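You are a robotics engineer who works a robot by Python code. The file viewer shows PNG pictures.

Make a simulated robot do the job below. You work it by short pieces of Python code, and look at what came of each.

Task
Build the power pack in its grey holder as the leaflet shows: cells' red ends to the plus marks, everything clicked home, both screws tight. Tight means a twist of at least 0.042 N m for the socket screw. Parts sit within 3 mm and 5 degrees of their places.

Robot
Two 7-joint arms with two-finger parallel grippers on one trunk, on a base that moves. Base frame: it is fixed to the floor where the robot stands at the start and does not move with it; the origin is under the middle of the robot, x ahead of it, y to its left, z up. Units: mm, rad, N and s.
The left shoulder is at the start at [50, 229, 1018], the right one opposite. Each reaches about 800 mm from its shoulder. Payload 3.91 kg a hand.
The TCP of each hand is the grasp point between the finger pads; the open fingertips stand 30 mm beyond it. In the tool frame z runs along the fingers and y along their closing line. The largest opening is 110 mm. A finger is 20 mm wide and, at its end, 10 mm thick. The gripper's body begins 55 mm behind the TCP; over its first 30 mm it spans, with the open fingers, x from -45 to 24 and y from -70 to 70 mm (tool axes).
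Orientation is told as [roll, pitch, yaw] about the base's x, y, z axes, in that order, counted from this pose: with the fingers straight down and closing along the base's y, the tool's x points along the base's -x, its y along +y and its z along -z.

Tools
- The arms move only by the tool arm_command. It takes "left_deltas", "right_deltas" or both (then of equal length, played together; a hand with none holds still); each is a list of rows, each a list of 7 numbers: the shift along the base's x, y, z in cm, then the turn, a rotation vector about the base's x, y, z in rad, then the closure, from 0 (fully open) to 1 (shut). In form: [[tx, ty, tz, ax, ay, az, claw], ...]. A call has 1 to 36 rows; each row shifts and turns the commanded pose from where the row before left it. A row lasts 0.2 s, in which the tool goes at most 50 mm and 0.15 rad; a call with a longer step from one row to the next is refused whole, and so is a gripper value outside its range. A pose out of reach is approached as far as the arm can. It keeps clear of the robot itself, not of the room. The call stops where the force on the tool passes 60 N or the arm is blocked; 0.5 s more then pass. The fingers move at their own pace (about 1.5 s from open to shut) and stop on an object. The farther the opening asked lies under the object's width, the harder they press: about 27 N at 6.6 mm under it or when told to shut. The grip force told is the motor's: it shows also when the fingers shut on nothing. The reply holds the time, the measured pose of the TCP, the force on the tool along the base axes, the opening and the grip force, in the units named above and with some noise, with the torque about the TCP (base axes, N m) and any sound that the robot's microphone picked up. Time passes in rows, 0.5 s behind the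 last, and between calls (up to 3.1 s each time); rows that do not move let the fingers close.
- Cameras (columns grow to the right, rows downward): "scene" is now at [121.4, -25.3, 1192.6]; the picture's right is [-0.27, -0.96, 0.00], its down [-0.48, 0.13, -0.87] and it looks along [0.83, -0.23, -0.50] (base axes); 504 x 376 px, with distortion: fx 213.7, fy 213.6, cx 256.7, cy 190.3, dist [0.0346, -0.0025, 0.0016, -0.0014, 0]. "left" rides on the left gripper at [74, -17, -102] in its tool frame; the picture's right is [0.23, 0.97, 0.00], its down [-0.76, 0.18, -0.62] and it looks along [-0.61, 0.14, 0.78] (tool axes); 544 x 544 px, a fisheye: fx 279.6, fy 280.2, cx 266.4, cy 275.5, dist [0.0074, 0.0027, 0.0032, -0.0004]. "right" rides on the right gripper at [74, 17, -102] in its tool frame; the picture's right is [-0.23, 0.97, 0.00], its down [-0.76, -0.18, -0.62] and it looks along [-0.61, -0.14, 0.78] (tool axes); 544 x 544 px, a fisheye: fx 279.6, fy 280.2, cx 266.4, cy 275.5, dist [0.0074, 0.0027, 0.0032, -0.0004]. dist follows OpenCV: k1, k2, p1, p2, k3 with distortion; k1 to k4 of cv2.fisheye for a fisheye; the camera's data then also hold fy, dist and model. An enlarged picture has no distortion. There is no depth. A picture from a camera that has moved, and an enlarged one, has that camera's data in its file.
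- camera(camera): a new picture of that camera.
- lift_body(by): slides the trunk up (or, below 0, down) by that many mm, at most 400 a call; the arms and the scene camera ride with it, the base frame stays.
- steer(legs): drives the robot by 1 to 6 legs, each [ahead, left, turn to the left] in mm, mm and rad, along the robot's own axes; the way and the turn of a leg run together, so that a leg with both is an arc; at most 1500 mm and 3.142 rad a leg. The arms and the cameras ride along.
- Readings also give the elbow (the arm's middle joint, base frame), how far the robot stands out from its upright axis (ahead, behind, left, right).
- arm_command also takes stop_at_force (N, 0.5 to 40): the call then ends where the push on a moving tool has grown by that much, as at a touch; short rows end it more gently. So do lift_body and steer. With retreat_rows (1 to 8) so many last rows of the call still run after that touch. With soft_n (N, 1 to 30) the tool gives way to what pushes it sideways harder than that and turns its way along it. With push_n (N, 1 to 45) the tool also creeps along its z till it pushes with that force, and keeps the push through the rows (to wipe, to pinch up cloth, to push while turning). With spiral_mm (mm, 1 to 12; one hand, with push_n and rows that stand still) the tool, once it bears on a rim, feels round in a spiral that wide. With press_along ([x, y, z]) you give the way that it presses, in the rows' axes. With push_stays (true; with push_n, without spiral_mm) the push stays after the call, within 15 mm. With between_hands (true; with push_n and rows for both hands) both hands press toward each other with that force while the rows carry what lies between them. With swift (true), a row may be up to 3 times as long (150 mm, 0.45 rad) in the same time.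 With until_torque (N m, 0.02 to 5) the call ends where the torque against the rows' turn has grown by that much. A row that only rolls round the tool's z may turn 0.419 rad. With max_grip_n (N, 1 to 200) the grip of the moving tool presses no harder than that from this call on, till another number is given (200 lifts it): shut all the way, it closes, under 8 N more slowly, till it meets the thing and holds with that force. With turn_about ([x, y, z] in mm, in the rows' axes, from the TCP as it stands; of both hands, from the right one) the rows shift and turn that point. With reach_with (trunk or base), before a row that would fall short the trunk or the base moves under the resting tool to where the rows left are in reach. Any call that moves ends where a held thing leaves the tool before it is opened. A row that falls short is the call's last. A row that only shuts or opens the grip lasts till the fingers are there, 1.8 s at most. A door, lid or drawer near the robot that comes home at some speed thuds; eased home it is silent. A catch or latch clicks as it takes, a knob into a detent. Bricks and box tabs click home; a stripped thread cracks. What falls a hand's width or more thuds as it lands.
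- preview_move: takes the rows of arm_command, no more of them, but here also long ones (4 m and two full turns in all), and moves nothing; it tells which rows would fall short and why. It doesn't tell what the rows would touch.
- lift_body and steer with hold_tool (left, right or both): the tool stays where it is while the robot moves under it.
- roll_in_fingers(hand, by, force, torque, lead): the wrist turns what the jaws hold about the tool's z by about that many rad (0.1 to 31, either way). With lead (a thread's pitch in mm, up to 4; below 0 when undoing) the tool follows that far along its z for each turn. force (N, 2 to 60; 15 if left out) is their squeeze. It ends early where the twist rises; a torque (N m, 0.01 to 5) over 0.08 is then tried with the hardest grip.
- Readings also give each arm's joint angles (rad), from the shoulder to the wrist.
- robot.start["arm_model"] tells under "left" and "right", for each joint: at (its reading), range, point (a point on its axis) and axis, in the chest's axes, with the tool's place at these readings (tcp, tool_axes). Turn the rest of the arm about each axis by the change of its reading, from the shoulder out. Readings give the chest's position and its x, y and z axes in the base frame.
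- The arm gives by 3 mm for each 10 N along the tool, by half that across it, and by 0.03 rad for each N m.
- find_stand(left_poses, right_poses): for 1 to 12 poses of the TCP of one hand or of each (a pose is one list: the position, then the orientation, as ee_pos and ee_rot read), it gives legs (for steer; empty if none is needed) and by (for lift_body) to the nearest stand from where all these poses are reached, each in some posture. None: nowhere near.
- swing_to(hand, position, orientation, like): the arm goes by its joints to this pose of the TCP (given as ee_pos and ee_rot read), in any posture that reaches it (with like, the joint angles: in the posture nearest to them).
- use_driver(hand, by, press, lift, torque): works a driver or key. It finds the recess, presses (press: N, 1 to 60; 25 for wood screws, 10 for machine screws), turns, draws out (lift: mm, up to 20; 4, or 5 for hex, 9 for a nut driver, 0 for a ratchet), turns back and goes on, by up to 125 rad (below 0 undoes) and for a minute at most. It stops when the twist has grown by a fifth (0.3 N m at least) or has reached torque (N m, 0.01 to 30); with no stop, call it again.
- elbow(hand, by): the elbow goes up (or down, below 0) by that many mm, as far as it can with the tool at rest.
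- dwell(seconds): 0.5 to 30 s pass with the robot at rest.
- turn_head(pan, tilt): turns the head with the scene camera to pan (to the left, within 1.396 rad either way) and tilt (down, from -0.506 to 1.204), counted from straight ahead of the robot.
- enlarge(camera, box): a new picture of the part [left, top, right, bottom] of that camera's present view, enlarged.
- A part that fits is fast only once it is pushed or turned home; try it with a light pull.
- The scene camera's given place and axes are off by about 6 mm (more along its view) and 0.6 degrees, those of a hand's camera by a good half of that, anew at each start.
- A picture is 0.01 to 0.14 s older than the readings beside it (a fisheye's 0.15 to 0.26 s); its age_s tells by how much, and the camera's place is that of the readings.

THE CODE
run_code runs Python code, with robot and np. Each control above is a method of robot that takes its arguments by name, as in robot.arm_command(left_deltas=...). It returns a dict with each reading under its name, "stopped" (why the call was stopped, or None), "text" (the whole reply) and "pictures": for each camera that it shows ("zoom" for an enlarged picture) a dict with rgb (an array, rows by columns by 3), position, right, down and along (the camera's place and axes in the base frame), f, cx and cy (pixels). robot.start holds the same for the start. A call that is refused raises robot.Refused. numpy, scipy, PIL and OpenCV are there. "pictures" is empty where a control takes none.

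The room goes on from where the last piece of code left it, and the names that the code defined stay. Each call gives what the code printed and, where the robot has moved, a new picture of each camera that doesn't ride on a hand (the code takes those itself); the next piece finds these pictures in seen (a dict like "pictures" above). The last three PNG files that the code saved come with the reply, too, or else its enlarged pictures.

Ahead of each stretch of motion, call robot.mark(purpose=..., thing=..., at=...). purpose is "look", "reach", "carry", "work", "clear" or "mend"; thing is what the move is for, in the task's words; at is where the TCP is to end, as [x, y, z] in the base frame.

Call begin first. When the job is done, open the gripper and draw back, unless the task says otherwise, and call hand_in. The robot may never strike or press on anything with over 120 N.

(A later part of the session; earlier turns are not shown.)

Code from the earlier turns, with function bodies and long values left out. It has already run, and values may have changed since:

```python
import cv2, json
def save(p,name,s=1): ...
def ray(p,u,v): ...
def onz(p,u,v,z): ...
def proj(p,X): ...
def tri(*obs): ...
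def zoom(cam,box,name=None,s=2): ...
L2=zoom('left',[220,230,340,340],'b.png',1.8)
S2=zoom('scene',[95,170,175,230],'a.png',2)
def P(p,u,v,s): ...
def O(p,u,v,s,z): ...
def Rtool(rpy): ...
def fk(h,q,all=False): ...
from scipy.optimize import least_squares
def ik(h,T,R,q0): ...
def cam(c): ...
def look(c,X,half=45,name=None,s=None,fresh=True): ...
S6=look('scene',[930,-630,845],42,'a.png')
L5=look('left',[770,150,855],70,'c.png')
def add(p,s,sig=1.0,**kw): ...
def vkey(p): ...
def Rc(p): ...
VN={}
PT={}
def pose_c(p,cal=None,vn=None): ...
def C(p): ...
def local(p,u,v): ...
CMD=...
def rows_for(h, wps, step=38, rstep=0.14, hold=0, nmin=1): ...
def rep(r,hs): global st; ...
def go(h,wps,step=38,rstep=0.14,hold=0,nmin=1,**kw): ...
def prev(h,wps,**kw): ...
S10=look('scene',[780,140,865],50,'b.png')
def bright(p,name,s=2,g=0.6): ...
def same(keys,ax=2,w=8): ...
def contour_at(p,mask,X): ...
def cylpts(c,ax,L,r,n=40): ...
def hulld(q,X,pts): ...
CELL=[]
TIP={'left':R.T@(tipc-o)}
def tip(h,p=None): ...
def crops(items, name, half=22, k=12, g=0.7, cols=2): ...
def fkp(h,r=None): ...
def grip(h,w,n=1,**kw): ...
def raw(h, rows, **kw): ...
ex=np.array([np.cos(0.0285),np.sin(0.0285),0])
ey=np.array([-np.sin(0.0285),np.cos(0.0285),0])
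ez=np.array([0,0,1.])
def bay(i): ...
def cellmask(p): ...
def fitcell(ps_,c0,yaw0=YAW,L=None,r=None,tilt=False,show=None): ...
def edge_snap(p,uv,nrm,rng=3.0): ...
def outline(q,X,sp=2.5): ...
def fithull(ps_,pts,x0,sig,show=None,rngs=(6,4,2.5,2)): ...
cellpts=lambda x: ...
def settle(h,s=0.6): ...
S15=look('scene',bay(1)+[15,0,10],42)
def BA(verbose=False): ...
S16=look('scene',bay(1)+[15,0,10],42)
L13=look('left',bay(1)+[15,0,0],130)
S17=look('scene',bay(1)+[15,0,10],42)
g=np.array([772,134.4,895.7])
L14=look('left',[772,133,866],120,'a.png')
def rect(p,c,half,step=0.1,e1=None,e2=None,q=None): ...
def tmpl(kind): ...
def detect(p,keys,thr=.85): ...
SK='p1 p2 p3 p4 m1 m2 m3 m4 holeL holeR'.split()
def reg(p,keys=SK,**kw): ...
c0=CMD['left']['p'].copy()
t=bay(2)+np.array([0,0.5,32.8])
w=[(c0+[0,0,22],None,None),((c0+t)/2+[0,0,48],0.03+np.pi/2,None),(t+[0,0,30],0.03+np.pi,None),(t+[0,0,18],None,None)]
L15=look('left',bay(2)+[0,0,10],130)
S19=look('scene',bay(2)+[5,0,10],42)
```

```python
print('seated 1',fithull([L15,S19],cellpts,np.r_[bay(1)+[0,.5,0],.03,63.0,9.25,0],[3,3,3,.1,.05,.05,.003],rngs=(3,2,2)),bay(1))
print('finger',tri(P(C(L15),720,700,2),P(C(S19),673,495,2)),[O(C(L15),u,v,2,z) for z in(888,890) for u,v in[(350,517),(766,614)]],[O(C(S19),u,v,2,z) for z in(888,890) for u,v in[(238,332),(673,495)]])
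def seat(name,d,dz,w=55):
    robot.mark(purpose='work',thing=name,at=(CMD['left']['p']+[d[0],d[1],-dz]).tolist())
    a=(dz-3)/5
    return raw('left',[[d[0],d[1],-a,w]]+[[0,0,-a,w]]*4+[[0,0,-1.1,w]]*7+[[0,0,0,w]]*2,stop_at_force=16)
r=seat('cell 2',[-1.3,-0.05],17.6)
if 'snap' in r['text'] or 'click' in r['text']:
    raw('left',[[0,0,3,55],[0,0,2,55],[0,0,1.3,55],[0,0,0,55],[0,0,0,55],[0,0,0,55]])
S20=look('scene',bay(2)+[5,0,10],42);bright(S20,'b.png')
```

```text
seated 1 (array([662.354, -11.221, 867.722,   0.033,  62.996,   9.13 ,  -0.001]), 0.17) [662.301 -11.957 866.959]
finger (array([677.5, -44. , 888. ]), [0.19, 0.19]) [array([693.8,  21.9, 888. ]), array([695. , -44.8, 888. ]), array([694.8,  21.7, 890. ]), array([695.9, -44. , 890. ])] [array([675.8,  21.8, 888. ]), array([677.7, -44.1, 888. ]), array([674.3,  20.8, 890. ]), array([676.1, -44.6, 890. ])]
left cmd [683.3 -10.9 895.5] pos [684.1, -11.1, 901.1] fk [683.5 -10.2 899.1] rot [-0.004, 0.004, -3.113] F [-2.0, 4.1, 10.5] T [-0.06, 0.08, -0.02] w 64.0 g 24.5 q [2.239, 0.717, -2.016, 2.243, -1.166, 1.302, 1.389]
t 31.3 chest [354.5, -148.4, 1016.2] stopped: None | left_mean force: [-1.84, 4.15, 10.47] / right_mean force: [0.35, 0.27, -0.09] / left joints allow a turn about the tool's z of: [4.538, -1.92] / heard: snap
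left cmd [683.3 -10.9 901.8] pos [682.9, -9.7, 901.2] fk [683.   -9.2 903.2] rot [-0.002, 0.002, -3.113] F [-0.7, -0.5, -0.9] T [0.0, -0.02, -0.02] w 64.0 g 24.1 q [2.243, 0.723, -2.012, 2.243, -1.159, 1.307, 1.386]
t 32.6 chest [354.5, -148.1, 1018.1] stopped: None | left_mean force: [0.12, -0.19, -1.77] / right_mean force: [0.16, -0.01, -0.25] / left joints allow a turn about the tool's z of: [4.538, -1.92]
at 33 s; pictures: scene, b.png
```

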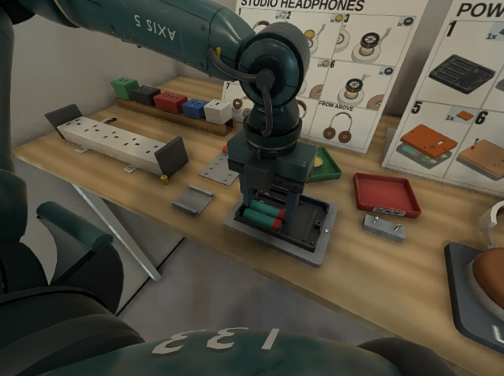

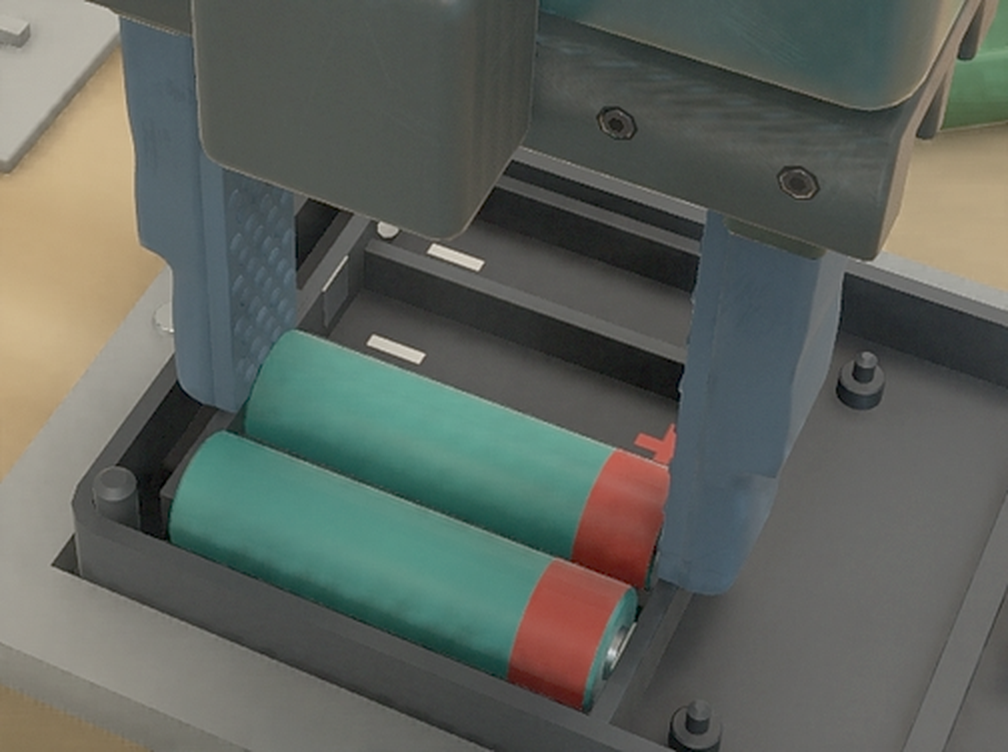

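```python
o,R=pose_c(L15);TIP['left']=R.T@(np.array([685.6,-11.3,888.2])-o);print(TIP)
robot.mark(purpose='clear',thing='cell 2',at=[683,-11,935])
raw('left',[[0,0,-2,55],[0,0,0,55],[0,0,0,70]])
c0=CMD['left']['p'].copy();g=np.array([809,134.8,895.8])
robot.mark(purpose='reach',thing='cell 3',at=g.tolist())
go('left',[(c0+[0,0,16],None,70),((c0+g)/2+[0,0,40],None,77),(g+[0,0,20],0.028+np.pi,77),(g,None,None)],step=28,hold=3)
L16=look('left',[810,134,866],120,'a.png');S21=look('scene',[810,133,868],42,'b.png');print(tip('left',L16))
print(fithull([L16],cellpts,np.r_[CELL[2][:3]+[1,1.5,0],.03,63.0,9.25,0],[3,3,3,.1,.01,.2,.002],show='c.png',rngs=(9,6,4,2.5,2)))
```

```text
{'left': array([  0.585, -23.672, 149.116])}
left cmd [683.3 -10.9 899.8] pos [683.9, -10.8, 900.1] fk [682.7 -10.9 901.8] rot [-0.002, 0.002, -3.113] F [0.3, 0.2, 0.0] T [-0.03, 0.0, 0.0] w 69.9 g 0.0 q [2.239, 0.717, -2.012, 2.243, -1.162, 1.302, 1.391]
t 33.5 chest [354.4, -148.1, 1018.2] stopped: None | left_mean force: [-0.38, 0.72, -0.22] / right_mean force: [0.3, -0.31, -0.3] / left joints allow a turn about the tool's z of: [4.538, -1.92]
left cmd [809.  134.8 895.8] pos [807.7, 136.0, 895.5] fk [807.1 134.1 896.5] rot [0.0, 0.001, -3.113] F [-0.2, 1.0, 0.1] T [0.01, 0.0, -0.03] w 76.9 g 0.0 q [2.149, 0.955, -2.108, 1.798, -1.267, 1.452, 0.77]
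t 36.4 chest [354.5, -149.8, 1018.2] stopped: None | left_mean force: [-0.28, -0.18, -0.17] / right_mean force: [0.16, 0.06, 0.08] / left joints allow a turn about the tool's z of: [3.665, -2.269]
[808.709 137.004 866.269]
(array([810.165, 137.533, 863.701,   0.026,  63.   ,   9.338,   0.   ]), 0.12)
at 36 s; pictures: scene, a.png, b.png, c.png
```

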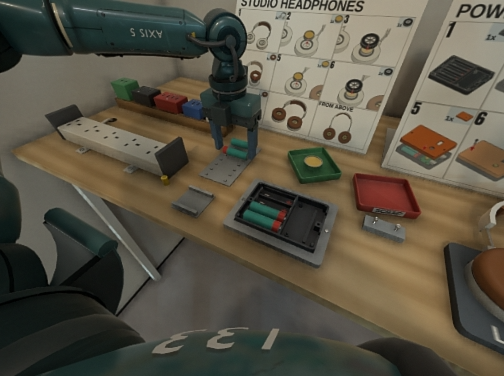

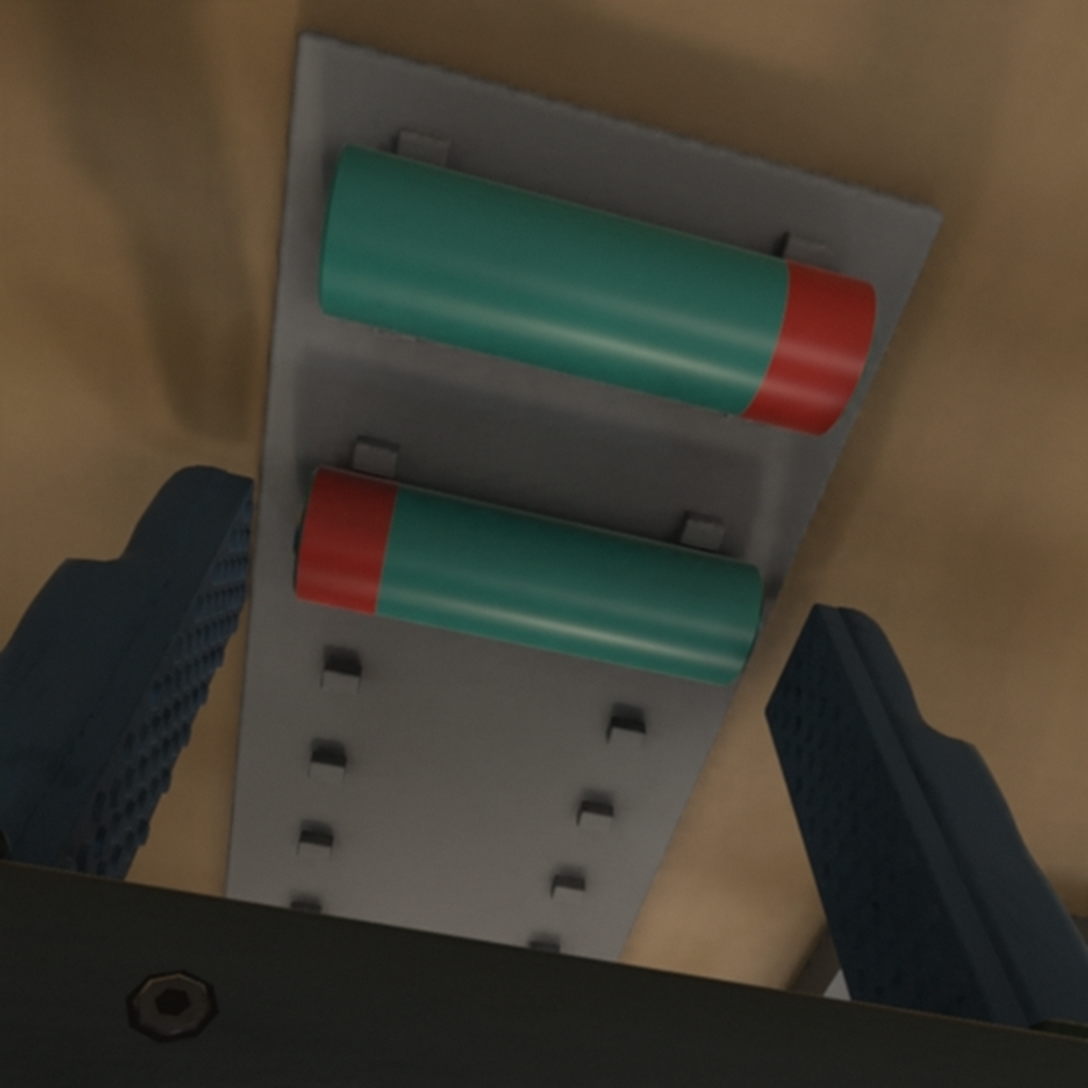

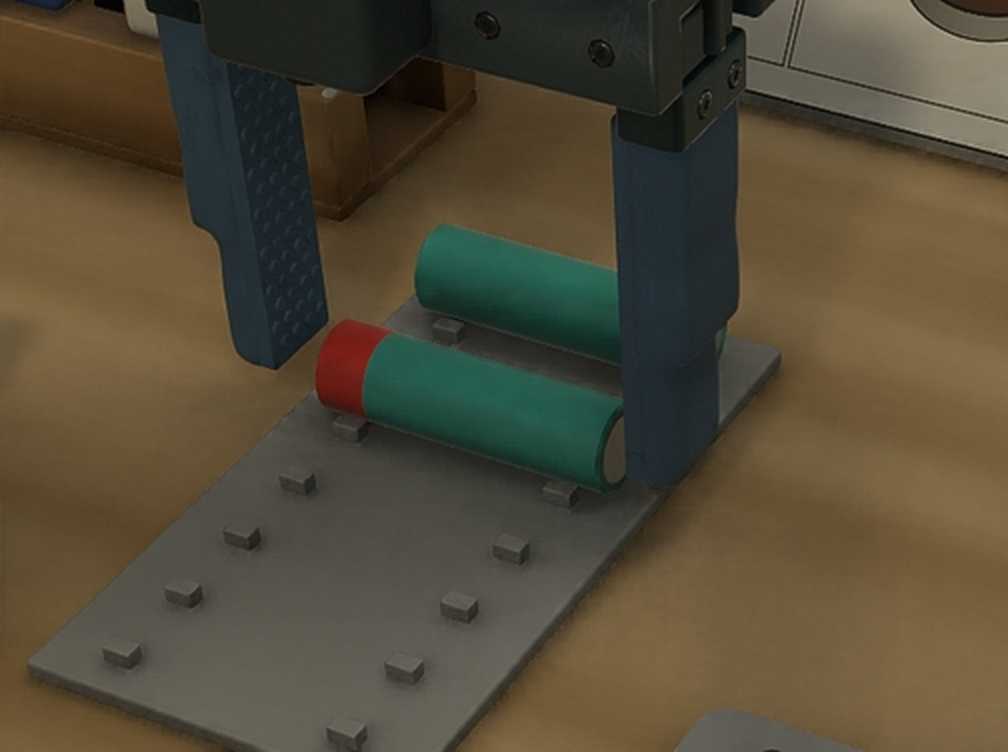

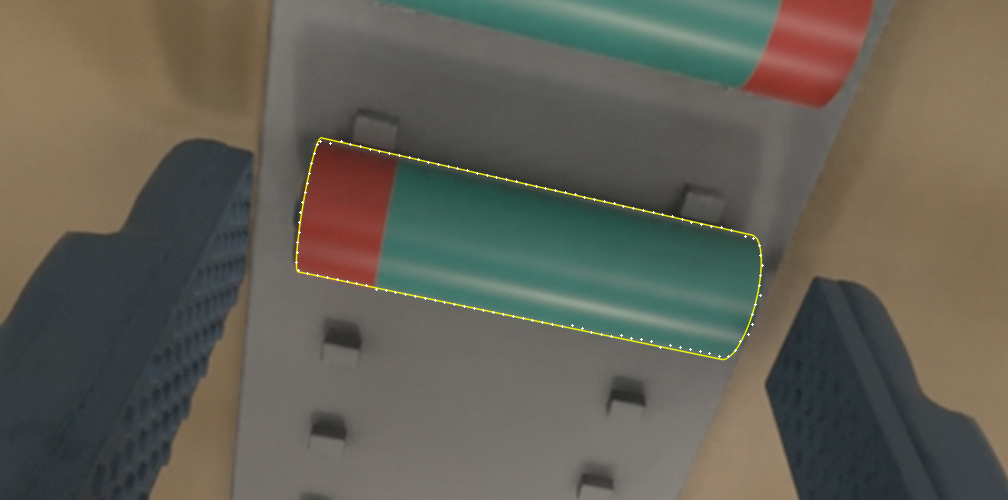

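```python
raw('left',[[1,0.8,0.7,72],[0,0,0,72],[0,0,0,55]])
c0=CMD['left']['p'].copy();t=bay(3)+np.array([0.5,0.7,32.8])
robot.mark(purpose='carry',thing='cell 3',at=t.tolist())
w=[(c0+[0,0,22],None,None),((c0+t)/2+[0,0,48],0.03+np.pi/2,None),(t+[0,0,30],0.03,None),(t+[0,0,18],None,None)]
go('left',w,step=25,hold=3)
L17=look('left',bay(3)+[0,0,10],130);bright(L17,'a.png');S22=look('scene',bay(3)+[0,0,10],42);bright(S22,'b.png')
reg(L17);print(tip('left',L17),fkp('left')-tip('left',L17))
print(fithull([L17],cellpts,np.r_[tip('left',L17)-[0.5,-.5,3.3],.03,63.0,9.25,0],[3,3,3,.1,.01,.5,.01],show='c.png',rngs=(3,2,2)),bay(3))
```

```text
left cmd [810.  135.6 896.5] pos [808.9, 134.8, 896.7] fk [809.2 134.3 897.8] rot [0.0, 0.001, -3.113] F [-0.4, 0.2, 0.2] T [-0.03, -0.02, -0.03] w 63.9 g 24.4 q [2.147, 0.949, -2.105, 1.787, -1.265, 1.456, 0.764]
t 37.5 chest [354.4, -149.8, 1018.2] stopped: None | left_mean force: [0.15, 0.33, 0.31] / right_mean force: [0.08, 0.22, 0.11] / left joints allow a turn about the tool's z of: [3.665, -2.269]
left cmd [707.4 -10.  917.8] pos [707.2, -9.4, 918.1] fk [706.8 -10.9 918.3] rot [0.001, 0.004, 0.036] F [-0.1, 0.5, -1.2] T [0.04, -0.01, 0.0] w 63.9 g 24.2 q [1.984, 0.761, -1.709, 2.14, -1.237, 1.541, -1.751]
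t 44.6 chest [354.5, -149.8, 1018.3] stopped: None | left_mean force: [0.01, 0.28, -0.46] / right_mean force: [0.06, 0.4, 0.21] / left joints allow a turn about the tool's z of: [1.222, -5.061]
reg left {'p3': 0.8, 'm3': 0.5, 'holeL': 0.1, 'holeR': 0.2} [ 1.63  0.78 -0.72] [ 0.    -0.001  0.001]
[708.199 -10.695 887.788] [-1.375 -0.204 30.52 ]
(array([709.009, -10.3  , 883.981,   0.031,  63.   ,   9.413,  -0.001]), 0.07) [706.894 -10.745 866.997]
at 45 s; pictures: scene, a.png, b.png, c.png
```

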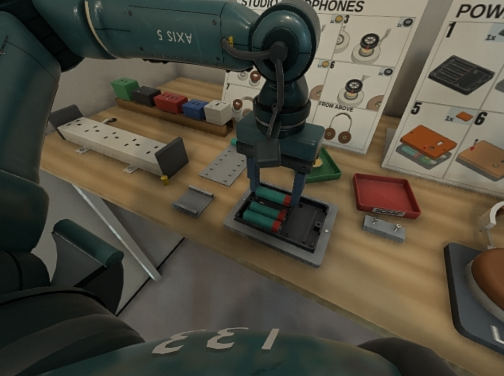

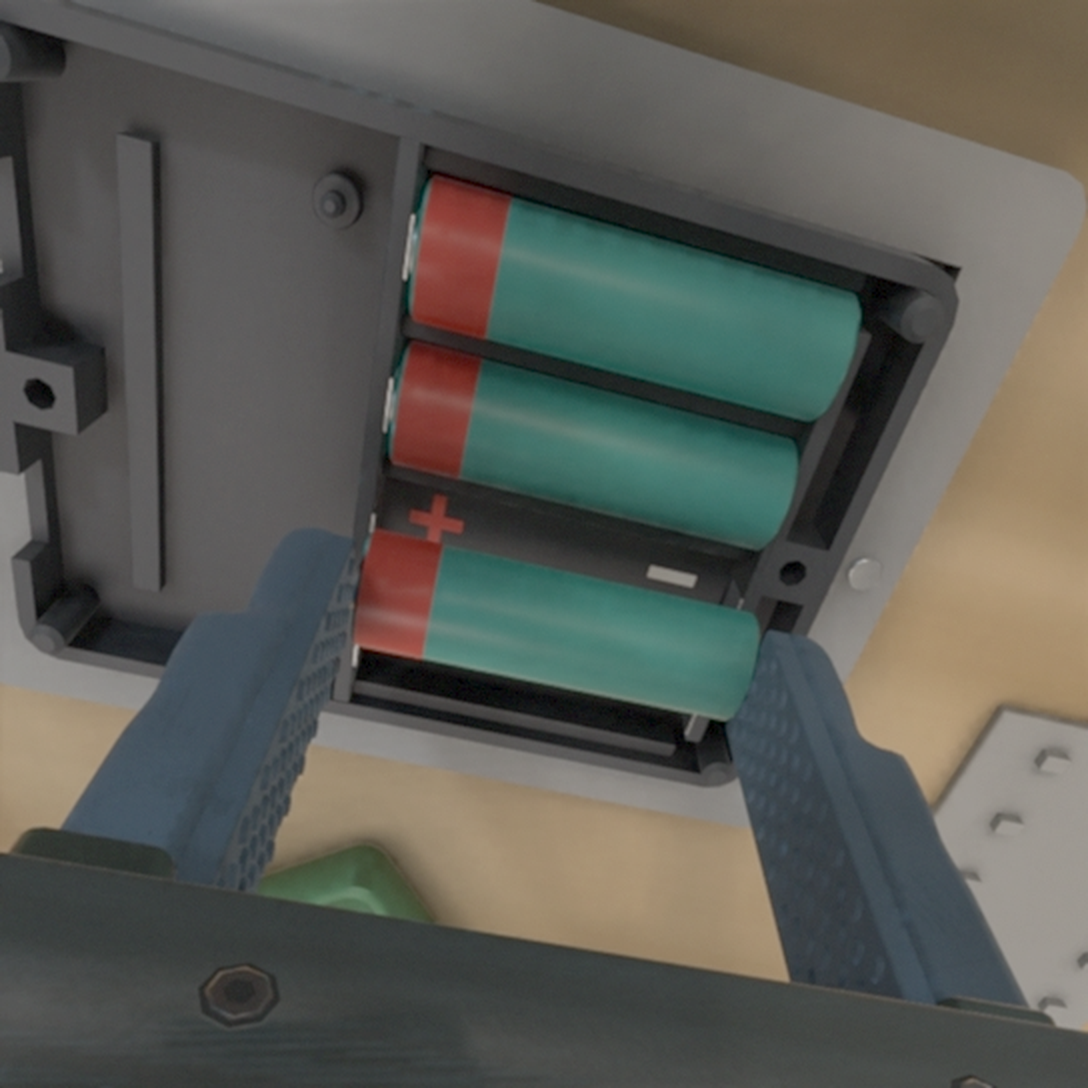

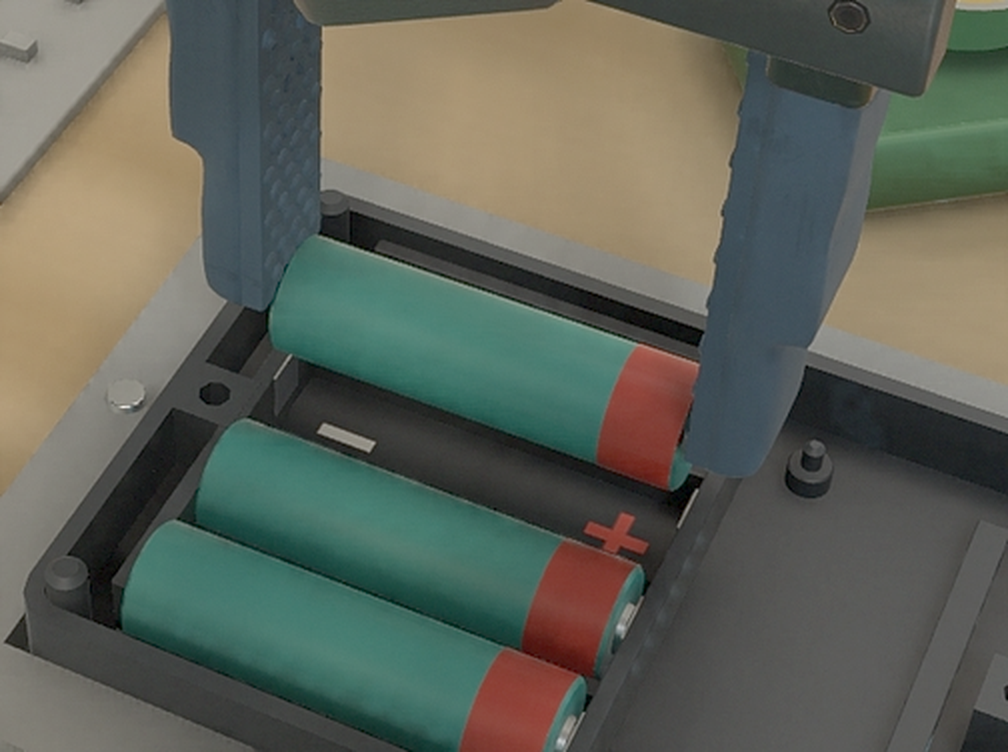

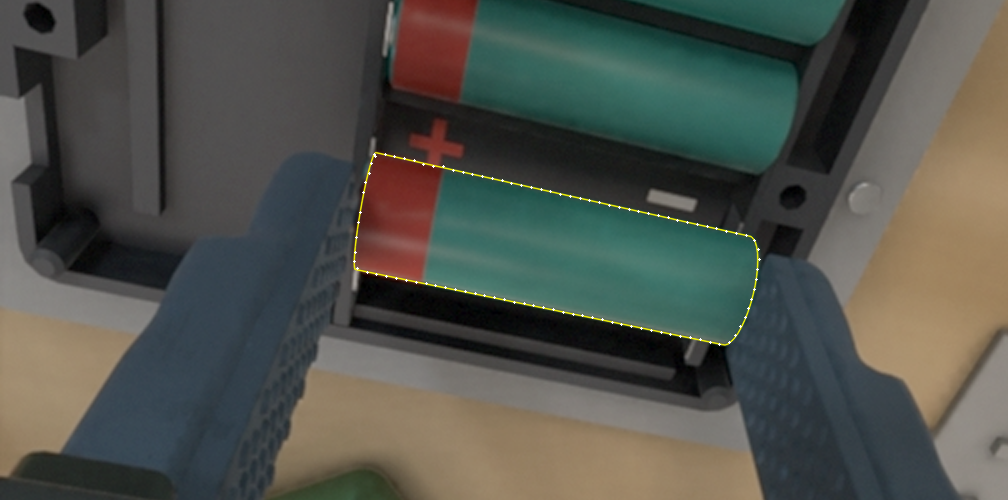

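```python
r=seat('cell 3',[-1.9,0.3],16.9)
if 'snap' in r['text'] or 'click' in r['text']:
    raw('left',[[0,0,3,55],[0,0,2,55],[0,0,1.0,55],[0,0,0,55],[0,0,0,55],[0,0,0,55]])
S23=look('scene',bay(3)+[0,0,10],42);bright(S23,'b.png')
```

```text
left cmd [705.5  -9.7 896.2] pos [706.4, -8.9, 900.2] fk [706.3  -9.7 900.6] rot [0.001, -0.001, 0.035] F [-0.3, 1.3, 6.7] T [-0.09, -0.04, 0.06] w 63.9 g 23.6 q [1.972, 0.763, -1.751, 2.164, -1.276, 1.497, -1.742]
t 47.6 chest [355.3, -148.7, 1017.4] stopped: None | left_mean force: [0.09, 1.41, 7.32] / right_mean force: [-0.24, -0.54, -0.01] / left joints allow a turn about the tool's z of: [1.222, -5.061] / heard: snap
left cmd [705.5  -9.7 902.2] pos [705.4, -9.3, 902.4] fk [706.4  -9.6 903.3] rot [0.001, 0.001, 0.035] F [0.5, 0.7, -2.8] T [0.02, 0.01, -0.01] w 63.9 g 23.7 q [1.976, 0.763, -1.745, 2.161, -1.267, 1.504, -1.742]
t 48.9 chest [355.7, -148.6, 1017.3] stopped: None | left_mean force: [-0.26, 0.87, -1.81] / right_mean force: [0.01, -0.32, 0.2] / left joints allow a turn about the tool's z of: [1.222, -5.061]
at 49 s; pictures: scene, b.png
```

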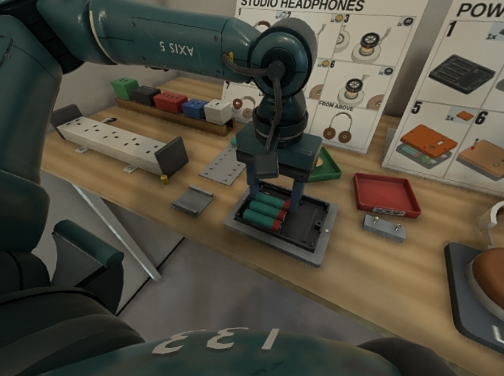

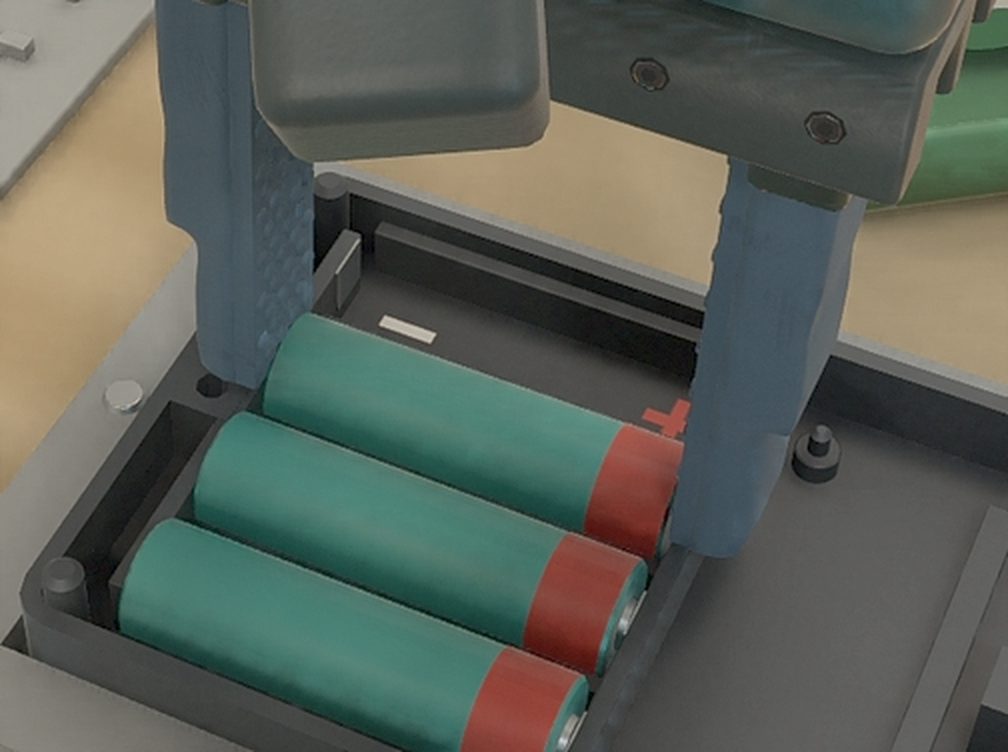

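```python
wc=O(C(S10),456,172,2,850);print(wc,O(C(S10),567,75,2,850));assert wc[1]>200 or wc[0]>870
robot.mark(purpose='clear',thing='cell 3',at=[705,-10,935])
raw('left',[[0,0,-2.4,55],[0,0,0,55],[0,0,0,70]])
c0=CMD['left']['p'].copy();g=np.array([844.5,136.5,896.2])
robot.mark(purpose='reach',thing='cell 4',at=g.tolist())
go('left',[(c0+[0,0,16],None,70),((c0+g)/2+[0,0,40],None,77),(g+[0,0,20],0.028,77),(g,None,None)],step=28,hold=3)
L18=look('left',[848,136,866],120,'a.png');print(tip('left',L18))
print(fithull([L18],cellpts,np.r_[CELL[3][:3],.03,63.0,9.25,0],[3,3,3,.1,.01,.2,.002],show='c.png',rngs=(9,6,4,2.5,2)))
```

```text
[873.1 210.7 850. ] [930.7 212.  850. ]
left cmd [705.5  -9.7 899.8] pos [706.6, -9.2, 900.8] fk [706.9  -9.7 900.8] rot [0.002, 0.001, 0.03] F [-0.6, 0.5, -0.8] T [0.0, 0.0, 0.02] w 69.9 g 0.0 q [1.969, 0.761, -1.747, 2.159, -1.272, 1.503, -1.747]
t 49.8 chest [355.7, -148.6, 1017.3] stopped: None | left_mean force: [-0.05, 1.04, -0.4] / right_mean force: [-0.1, -0.02, -0.01] / left joints allow a turn about the tool's z of: [1.222, -5.061]
left cmd [844.5 136.5 896.2] pos [843.6, 136.4, 898.3] fk [844.6 137.8 897.5] rot [-0.001, 0.002, 0.032] F [0.4, 0.0, -0.7] T [-0.05, -0.02, 0.02] w 77.0 g 0.0 q [1.897, 0.918, -1.805, 1.63, -1.374, 1.588, -2.416]
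t 52.7 chest [355.7, -148.6, 1017.8] stopped: None | left_mean force: [-0.08, -0.07, -0.09] / right_mean force: [-0.25, -0.05, -0.07] / left joints allow a turn about the tool's z of: [0.524, -5.411]
[843.643 135.504 866.53 ]
(array([848.375, 136.237, 863.874,   0.024,  63.   ,   9.345,  -0.   ]), 0.08)
at 53 s; pictures: scene, a.png, c.png
```

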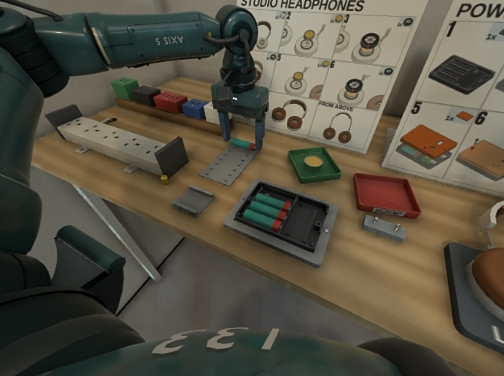

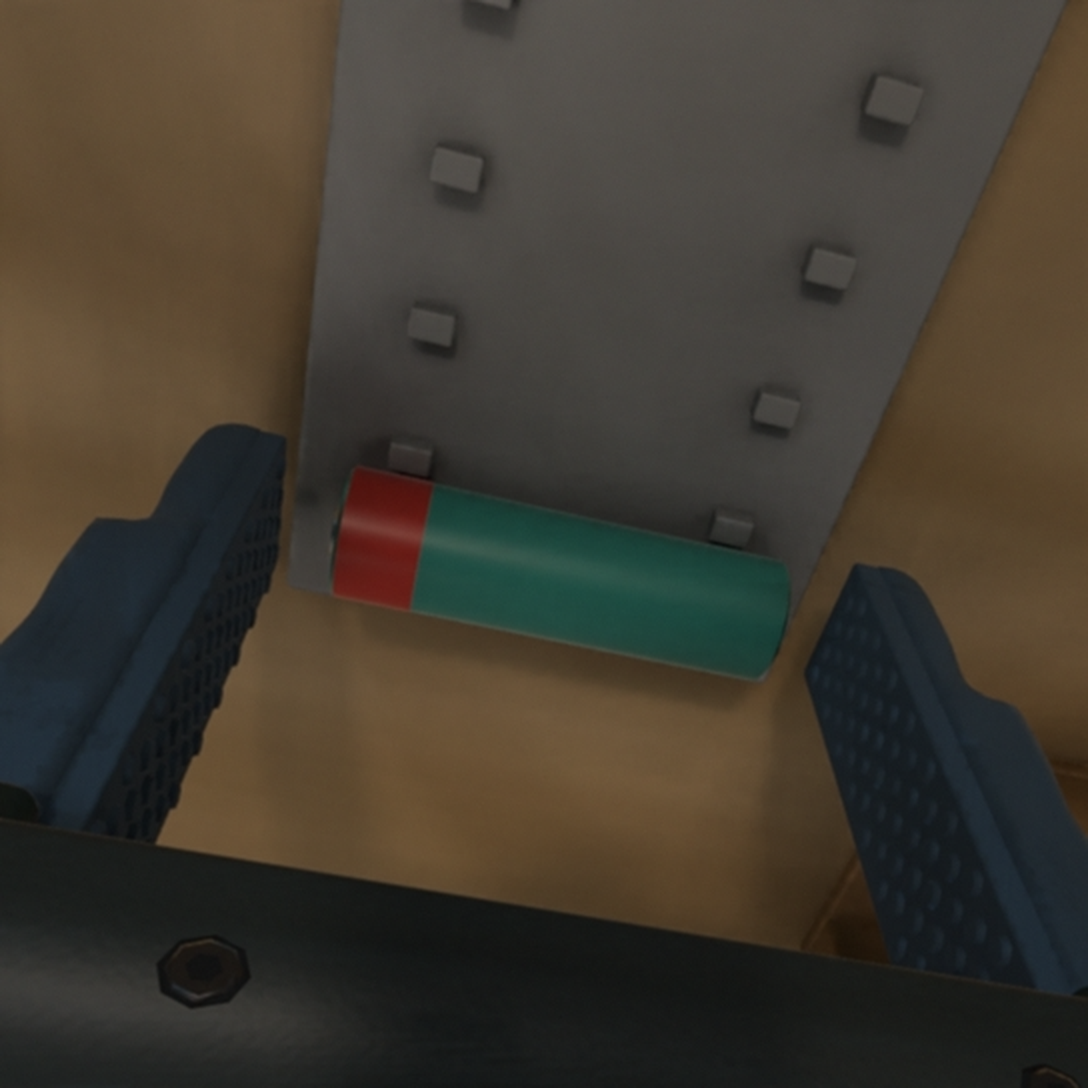

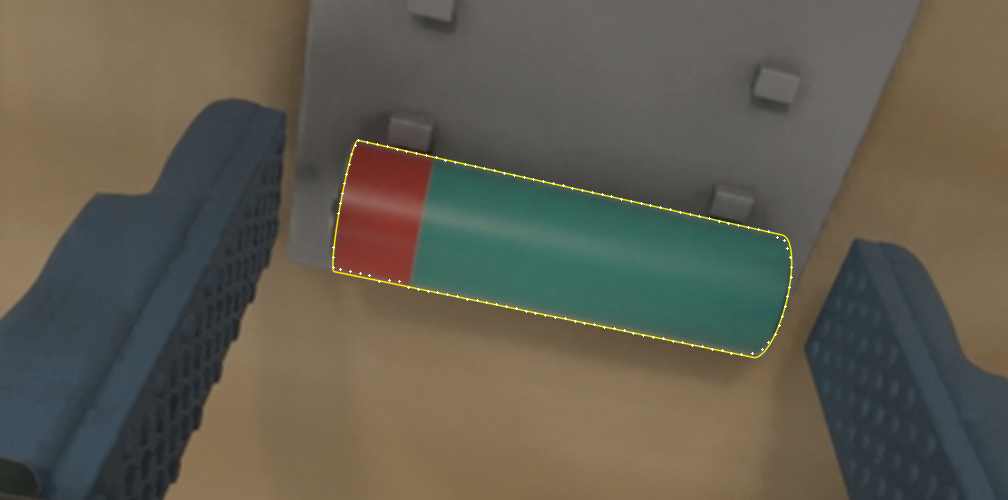

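```python
raw('left',[[0,0.2,0.5,72],[0,0,0,55]])
c0=CMD['left']['p'].copy();t=bay(4)+np.array([-5.2,0.7,32.8])
robot.mark(purpose='carry',thing='cell 4',at=t.tolist())
w=[(c0+[0,0,22],None,None),((c0+t)/2+[0,0,48],0.03,None),(t+[0,0,30],0.03,None),(t+[0,0,18],None,None)]
go('left',w,step=25,hold=3)
L19=look('left',bay(4)+[-15,-10,10],135);bright(L19,'a.png');S24=look('scene',bay(4)+[-10,0,10],42);bright(S24,'b.png')
reg(L19);print(tip('left',L19),fkp('left')-tip('left',L19))
print(fithull([L19],cellpts,np.r_[tip('left',L19)-[-4.7,-.5,3.3],.03,63.0,9.25,0],[3,3,3,.1,.01,.5,.01],show='c.png',rngs=(3,2,2)),bay(4))
```

```text
left cmd [844.5 136.7 896.7] pos [843.9, 137.1, 897.7] fk [844.9 137.3 898.3] rot [-0.001, 0.002, 0.032] F [0.4, -0.5, -0.6] T [0.02, -0.01, 0.01] w 64.0 g 24.5 q [1.897, 0.916, -1.803, 1.627, -1.372, 1.59, -2.419]
t 53.7 chest [355.6, -148.6, 1017.8] stopped: None | left joints allow a turn about the tool's z of: [0.524, -5.411]
left cmd [723.8  -9.5 917.8] pos [723.9, -9.8, 918.7] fk [724.6 -10.3 918.4] rot [-0.001, 0.002, 0.032] F [-0.2, 0.1, -0.4] T [0.01, 0.0, 0.05] w 64.0 g 24.0 q [1.976, 0.744, -1.717, 2.08, -1.246, 1.543, -1.798]
t 56.8 chest [355.7, -148.6, 1017.9] stopped: None | left_mean force: [0.28, 0.33, -0.94] / right_mean force: [0.15, -0.39, 0.04] / left joints allow a turn about the tool's z of: [1.222, -5.236]
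reg left {'m4': 0.0, 'holeL': 0.0, 'holeR': 0.0} [ 0.62  0.7  -0.59] [ 0. -0.  0.]
[723.696 -11.441 887.684] [ 0.86   1.095 30.762]
(array([727.475, -10.98 , 883.449,   0.027,  63.   ,   9.025,  -0.001]), 0.14) [729.046 -10.167 866.993]
at 57 s; pictures: scene, a.png, b.png, c.png
```

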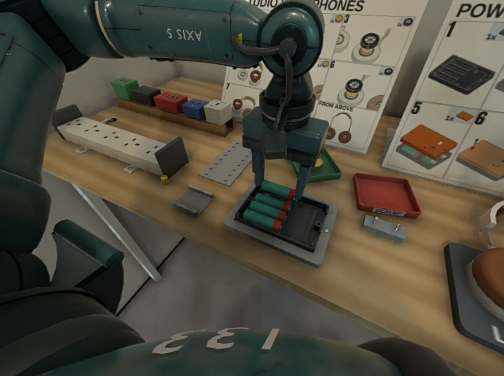

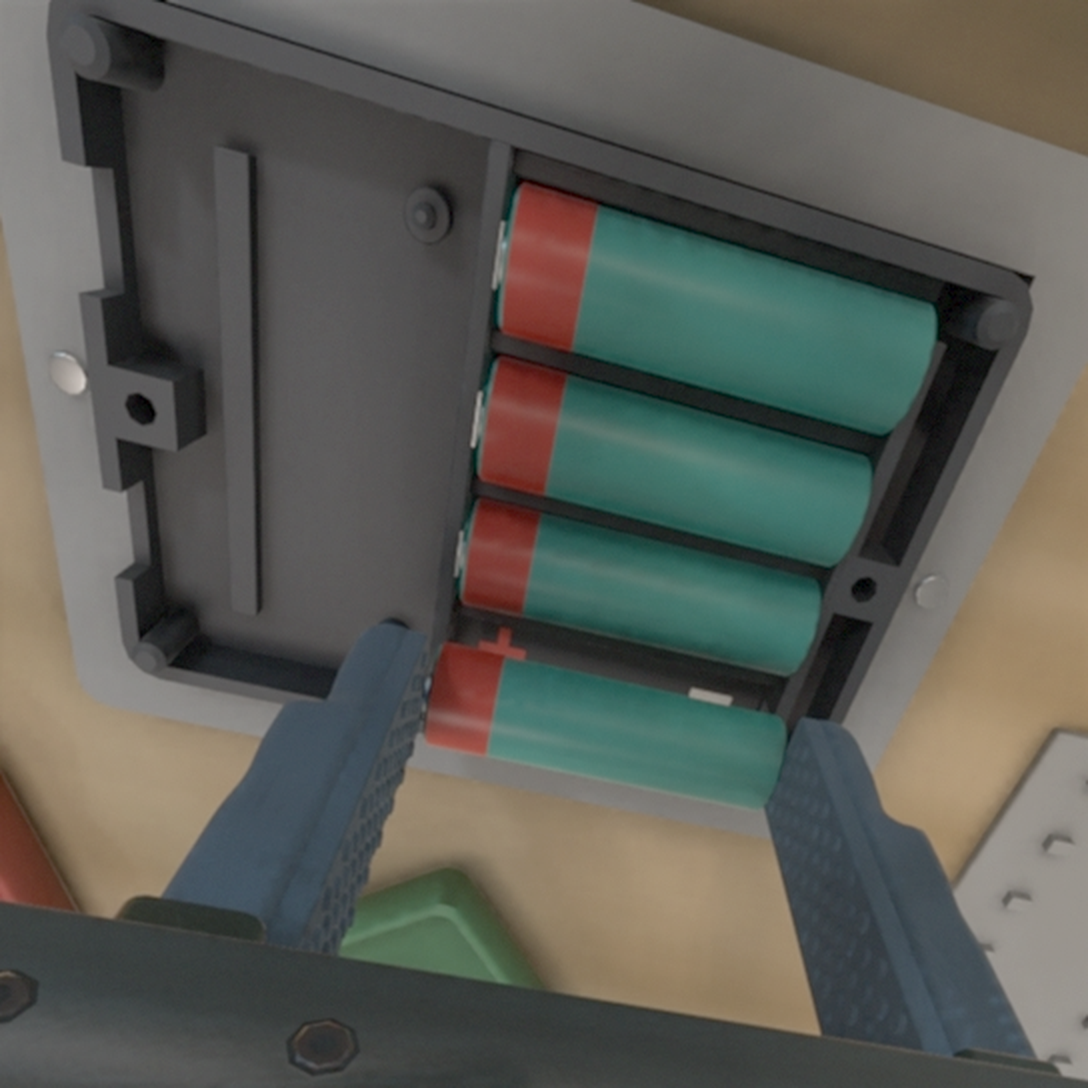

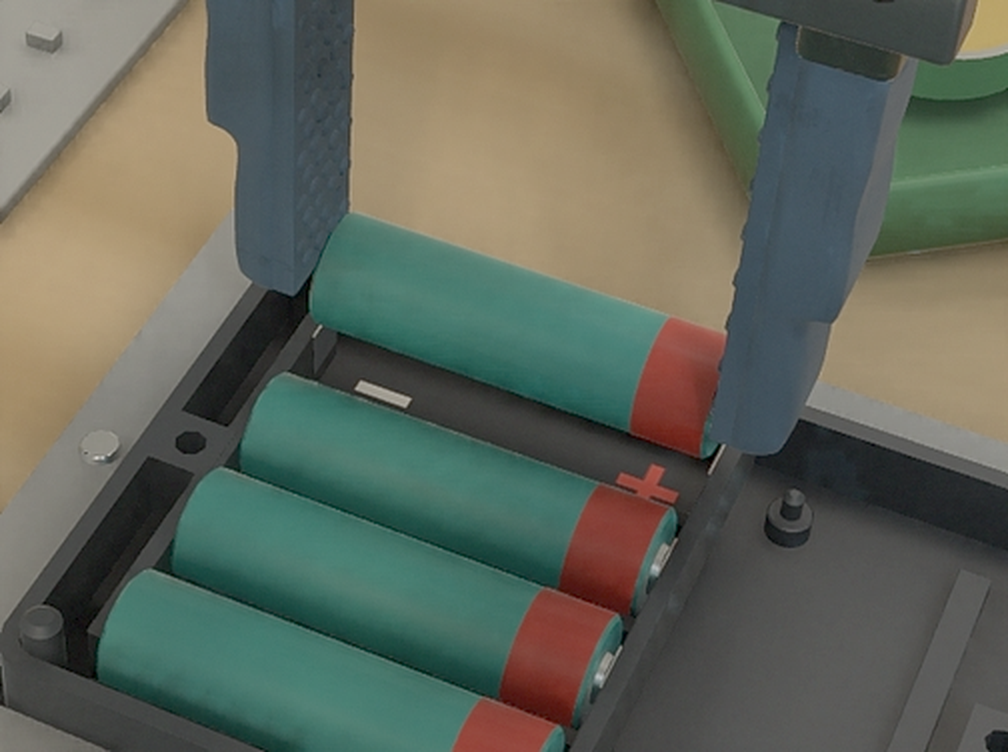

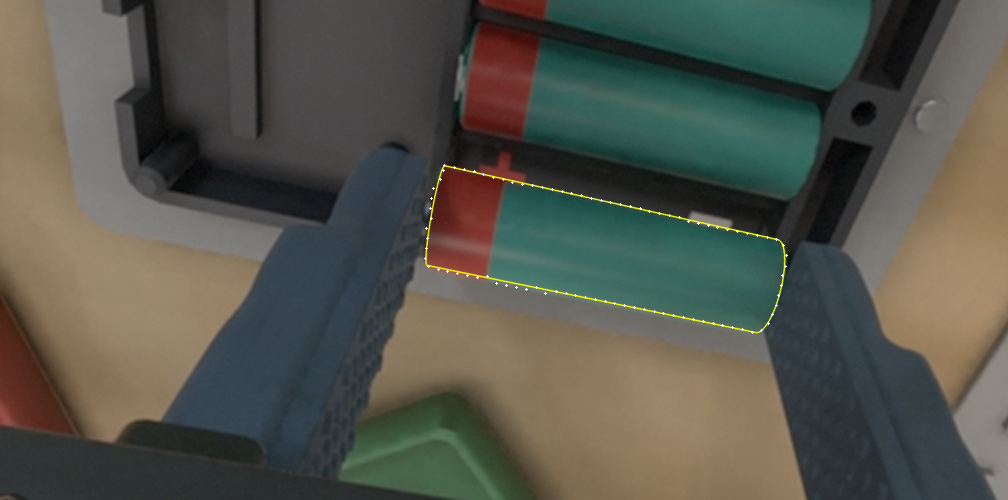

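```python
r=seat('cell 4',[1.3,1.4],16.9)
if 'snap' in r['text'] or 'click' in r['text']:
    raw('left',[[0,0,3,55],[0,0,2,55],[0,0,0.7,55],[0,0,0,55],[0,0,0,55],[0,0,0,55]])
S25=look('scene',bay(4)+[-10,0,10],42);bright(S25,'b.png')
```

```text
left cmd [725.1  -8.1 896.2] pos [724.9, -8.0, 901.5] fk [724.6  -8.2 899.9] rot [0.001, -0.001, 0.03] F [-1.2, 0.6, 8.7] T [0.08, 0.01, 0.02] w 64.0 g 24.5 q [1.962, 0.749, -1.759, 2.096, -1.286, 1.501, -1.799]
t 59.8 chest [354.1, -148.3, 1016.5] stopped: None | left_mean force: [-1.38, 0.76, 8.83] / right_mean force: [-0.44, -0.37, 0.0] / left joints allow a turn about the tool's z of: [1.222, -5.061] / heard: snap
left cmd [725.1  -8.1 901.9] pos [725.1, -8.7, 901.5] fk [724.6  -7.9 900. ] rot [0.002, 0.001, 0.031] F [0.5, 0.4, -1.7] T [0.01, 0.01, -0.02] w 64.0 g 24.4 q [1.962, 0.749, -1.758, 2.094, -1.281, 1.504, -1.799]
t 61.1 chest [354.6, -148.2, 1016.4] stopped: None | left_mean force: [-0.23, -0.17, -1.59] / right_mean force: [-0.24, -0.37, 0.16] / left joints allow a turn about the tool's z of: [1.222, -5.061]
at 61 s; pictures: scene, b.png
```

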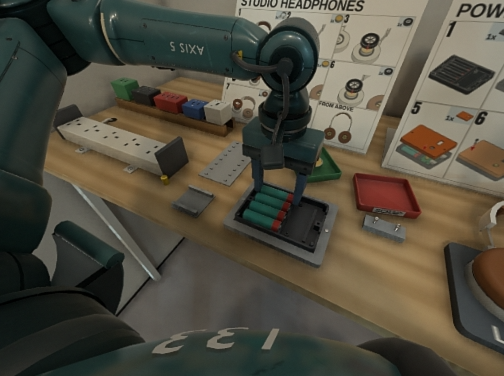

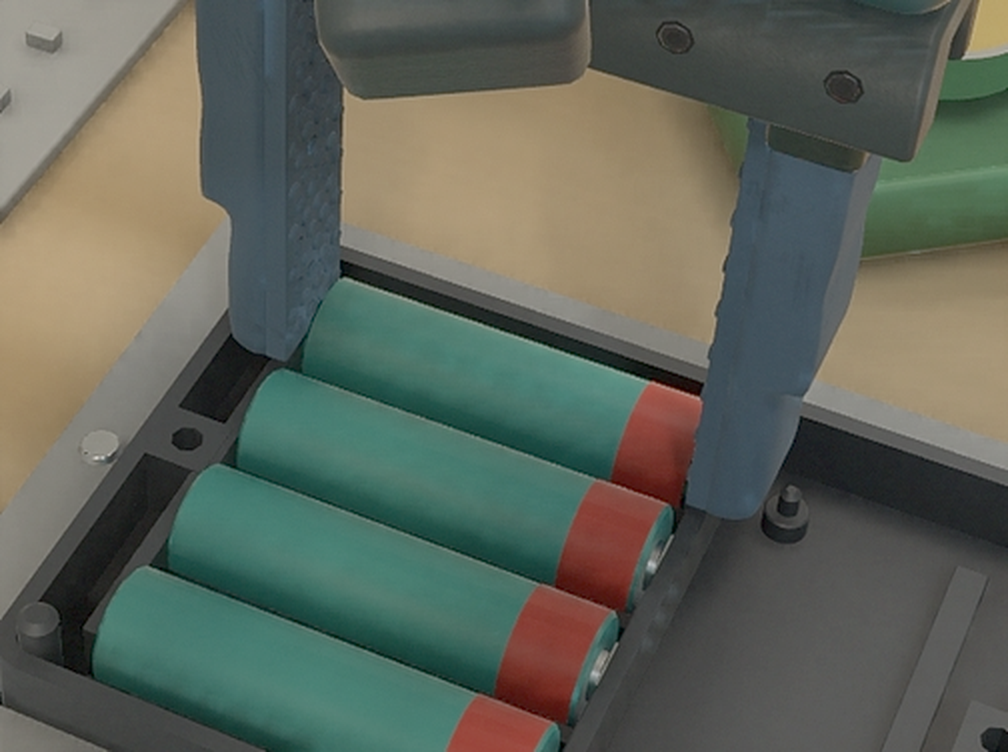

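```python
print({k:PT[k].round(1) for k in 'bh1 bh2 bc1 bc2 bc3 pinN pinF holeL holeR yel'.split()})
bo=(PT['bh1']+PT['bh2'])/2;bx=PT['bh2']-PT['bh1'];bx/=np.linalg.norm(bx);by=np.cross(ez,bx);zb=bo[2]
def inb(X): return np.array([(X-bo)@bx,(X-bo)@by,X[2]-zb]).round(1)
def vert(p,bot,top,z0):
    B=onz(*P(C(p),*bot,2),z0);hs=np.arange(0,80,.05);uv=proj(C(p),B+hs[:,None]*ez)*2+.5;return B+ez*hs[np.linalg.norm(uv-top,axis=1).argmin()]
print('ind',inb(vert(S6,(677,417),(679,388),zb)),[inb(O(C(S6),u,v,2,zb+8)) for u,v in[(642,369),(679,389),(719,379),(681,359)]])
print('usbN',inb(vert(S6,(781,461),(786,436),zb)),[inb(O(C(S6),u,v,2,zb+6.5)) for u,v in[(738,410),(786,436),(854,421),(806,395)]])
print('usbF',[inb(O(C(S6),u,v,2,zb+6.5)) for u,v in[(602,322),(643,347),(709,332),(667,309)]])
print('hdr',inb(vert(S6,(598,393),(600,374),zb)),[inb(O(C(S6),u,v,2,zb+5)) for u,v in[(552,344),(600,374),(614,371),(566,340)]])
print('sw',inb(vert(S6,(692,462),(693,449),zb)),inb(O(C(S6),698,425,2,zb+7.5)))
po=(PT['pinN']+PT['pinF'])/2
def ins(X): return np.array([(X-po)@ex,(X-po)@ey,X[2]]).round(1)
print('boss',[ins(O(C(L19),u,v,2,870.4)) for u,v in[(173,382),(178,451)]],'holeR',ins(PT['holeR']),'posts',ins(PT['postNR']),ins(PT['postFR']))
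print('notch',[ins(O(C(L19),u,v,2,870.4)) for u,v in[(84,166),(103,297),(121,490),(134,580)]],'wall',ins(O(C(L19),490,140,2,870.4)))
print('rib',[ins(O(C(L19),u,v,2,861.5)) for u,v in[(214,146),(248,153),(257,614)]])
print('plate',O(C(L5),875,348,2,850.5),O(C(L5),662,656,2,850.5),O(C(S2),120,586,2,850.5),O(C(L2),790,515,1.8,850.5))
```

```text
{'bh1': array([ 868.5, -629. ,  851.9]), 'bh2': array([ 938.8, -626.3,  851.9]), 'bc1': array([ 862.8, -624. ,  851.9]), 'bc2': array([ 942.6, -620.6,  851.9]), 'bc3': array([ 864.6, -661.6,  851.9]), 'pinN': array([661.7, -56.8, 865.4]), 'pinF': array([731.7, -54.9, 865.5]), 'holeL': array([694.6,  28.7, 870.5]), 'holeR': array([697.9, -96.4, 870.4]), 'yel': array([665.8, 213.6, 868.4])}
ind [ -5.6 -19.1   7.7] [array([  5.1, -16.1,   8. ]), array([ -5.2, -17.6,   8. ]), array([ -4.6, -30.1,   8. ]), array([  5.9, -28.6,   8. ])]
usbN [-28.9 -27.6   6.7] [array([-15.4, -25.8,   6.5]), array([-28.1, -27.5,   6.5]), array([-28. , -47.8,   6.5]), array([-15.2, -46.4,   6.5])]
usbF [array([ 28.6, -25.8,   6.5]), array([ 15.4, -26.4,   6.5]), array([ 16.1, -47.4,   6.5]), array([ 28.7, -46.2,   6.5])]
hdr [ 9.3 -9.2  5.2] [array([25.7, -8.2,  5. ]), array([10.2, -9. ,  5. ]), array([ 10.3, -13.3,   5. ]), array([ 26.2, -13. ,   5. ])]
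sw [-22.6  -7.5   3.4] [-18.9 -10.3   7.5]
boss [array([ -5.1, -35.1, 870.4]), array([  5.2, -35.1, 870.4])] holeR [  0.  -40.5 870.4] posts [-42.4 -41.6 874.8] [ 42.2 -41.7 874.9]
notch [array([-29.9, -45. , 870.4]), array([-14.5, -44.4, 870.4]), array([ 13.8, -45.1, 870.4]), array([ 29.6, -44.6, 870.4])] wall [-45.5   9.3 870.4]
rib [array([-35.8, -30.6, 861.5]), array([-36.1, -25.8, 861.5]), array([ 35.5, -25.9, 861.5])]
plate [675.  220.5 850.5] [744.  223.4 850.5] [676.9 229.4 850.5] [676.4 228.6 850.5]
at 61 s; pictures: none, as the robot has not moved
```

```python
print('leaflet edge',O(C(S6),384,372,2,850.5),'fan leaflet',O(C(S6),727,153,2,850.5))
robot.mark(purpose='clear',thing='cell 4',at=[661,212,955])
raw('left',[[0,0,-1.2,55],[0,0,0,70]])
c0=CMD['left']['p'].copy()
go('left',[(c0+[0,0,18],None,70),([700,80,950],None,50),([661,212,955],0.03,30)],step=32)
BY=np.arctan2(bx[1],bx[0]);g=bo-27.5*by+ez*(2.2+30);print(g,BY)
w=[([800,-570,1030],-0.9,90),(g+[0,0,35],BY-np.pi/2,70)]
prev('right',w,hold=3)
robot.mark(purpose='reach',thing='board',at=g.tolist())
go('right',w,hold=4)
R4=look('right',bo-20*by+ez*10,120);bright(R4,'a.png');R5=look('right',bo-15*by,75);bright(R5,'b.png')
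L20=look('left',[665,213,880],90);bright(L20,'c.png')
```

```text
leaflet edge [ 938.5 -594.3  850.5] fan leaflet [1015.9 -767.   850.5]
left cmd [725.1  -8.1 900.7] pos [725.2, -8.7, 901.6] fk [725.   -8.2 900.7] rot [0.002, 0.001, 0.031] F [0.4, -0.5, -0.3] T [-0.03, -0.03, 0.0] w 70.1 g 0.0 q [1.962, 0.749, -1.756, 2.093, -1.281, 1.504, -1.801]
t 61.8 chest [354.6, -148.2, 1016.4] stopped: None | left joints allow a turn about the tool's z of: [1.222, -5.061]
left cmd [661. 212. 955.] pos [661.6, 212.1, 954.5] fk [659.9 212.3 954.3] rot [-0.005, 0.001, 0.03] F [-0.1, 0.0, -0.2] T [-0.01, 0.01, -0.04] w 29.7 g 0.0 q [2.126, 1.506, -1.663, 2.194, -1.258, 1.916, -2.368]
t 64.2 chest [354.5, -148.2, 1016.5] stopped: None | left joints allow a turn about the tool's z of: [0.524, -5.236]
[ 904.689 -655.134  884.133] 0.038178502651020796
16 every row is in reach
right cmd [ 904.7 -655.1  919.1] pos [903.5, -654.3, 919.0] fk [ 903.  -654.4  918. ] rot [-0.002, 0.005, -1.529] F [-0.1, 0.1, -0.5] T [-0.01, -0.05, 0.02] w 71.6 g 0.0 q [1.967, 0.846, -2.094, 0.784, -1.23, 1.606, -1.738]
t 67.6 chest [354.5, -148.2, 1016.5] stopped: None | left_mean force: [0.32, 0.11, 0.24] / right_mean force: [0.25, -0.18, -0.29] / right joints allow a turn about the tool's z of: [4.712, -1.222]
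at 68 s; pictures: scene, a.png, b.png, c.png
```

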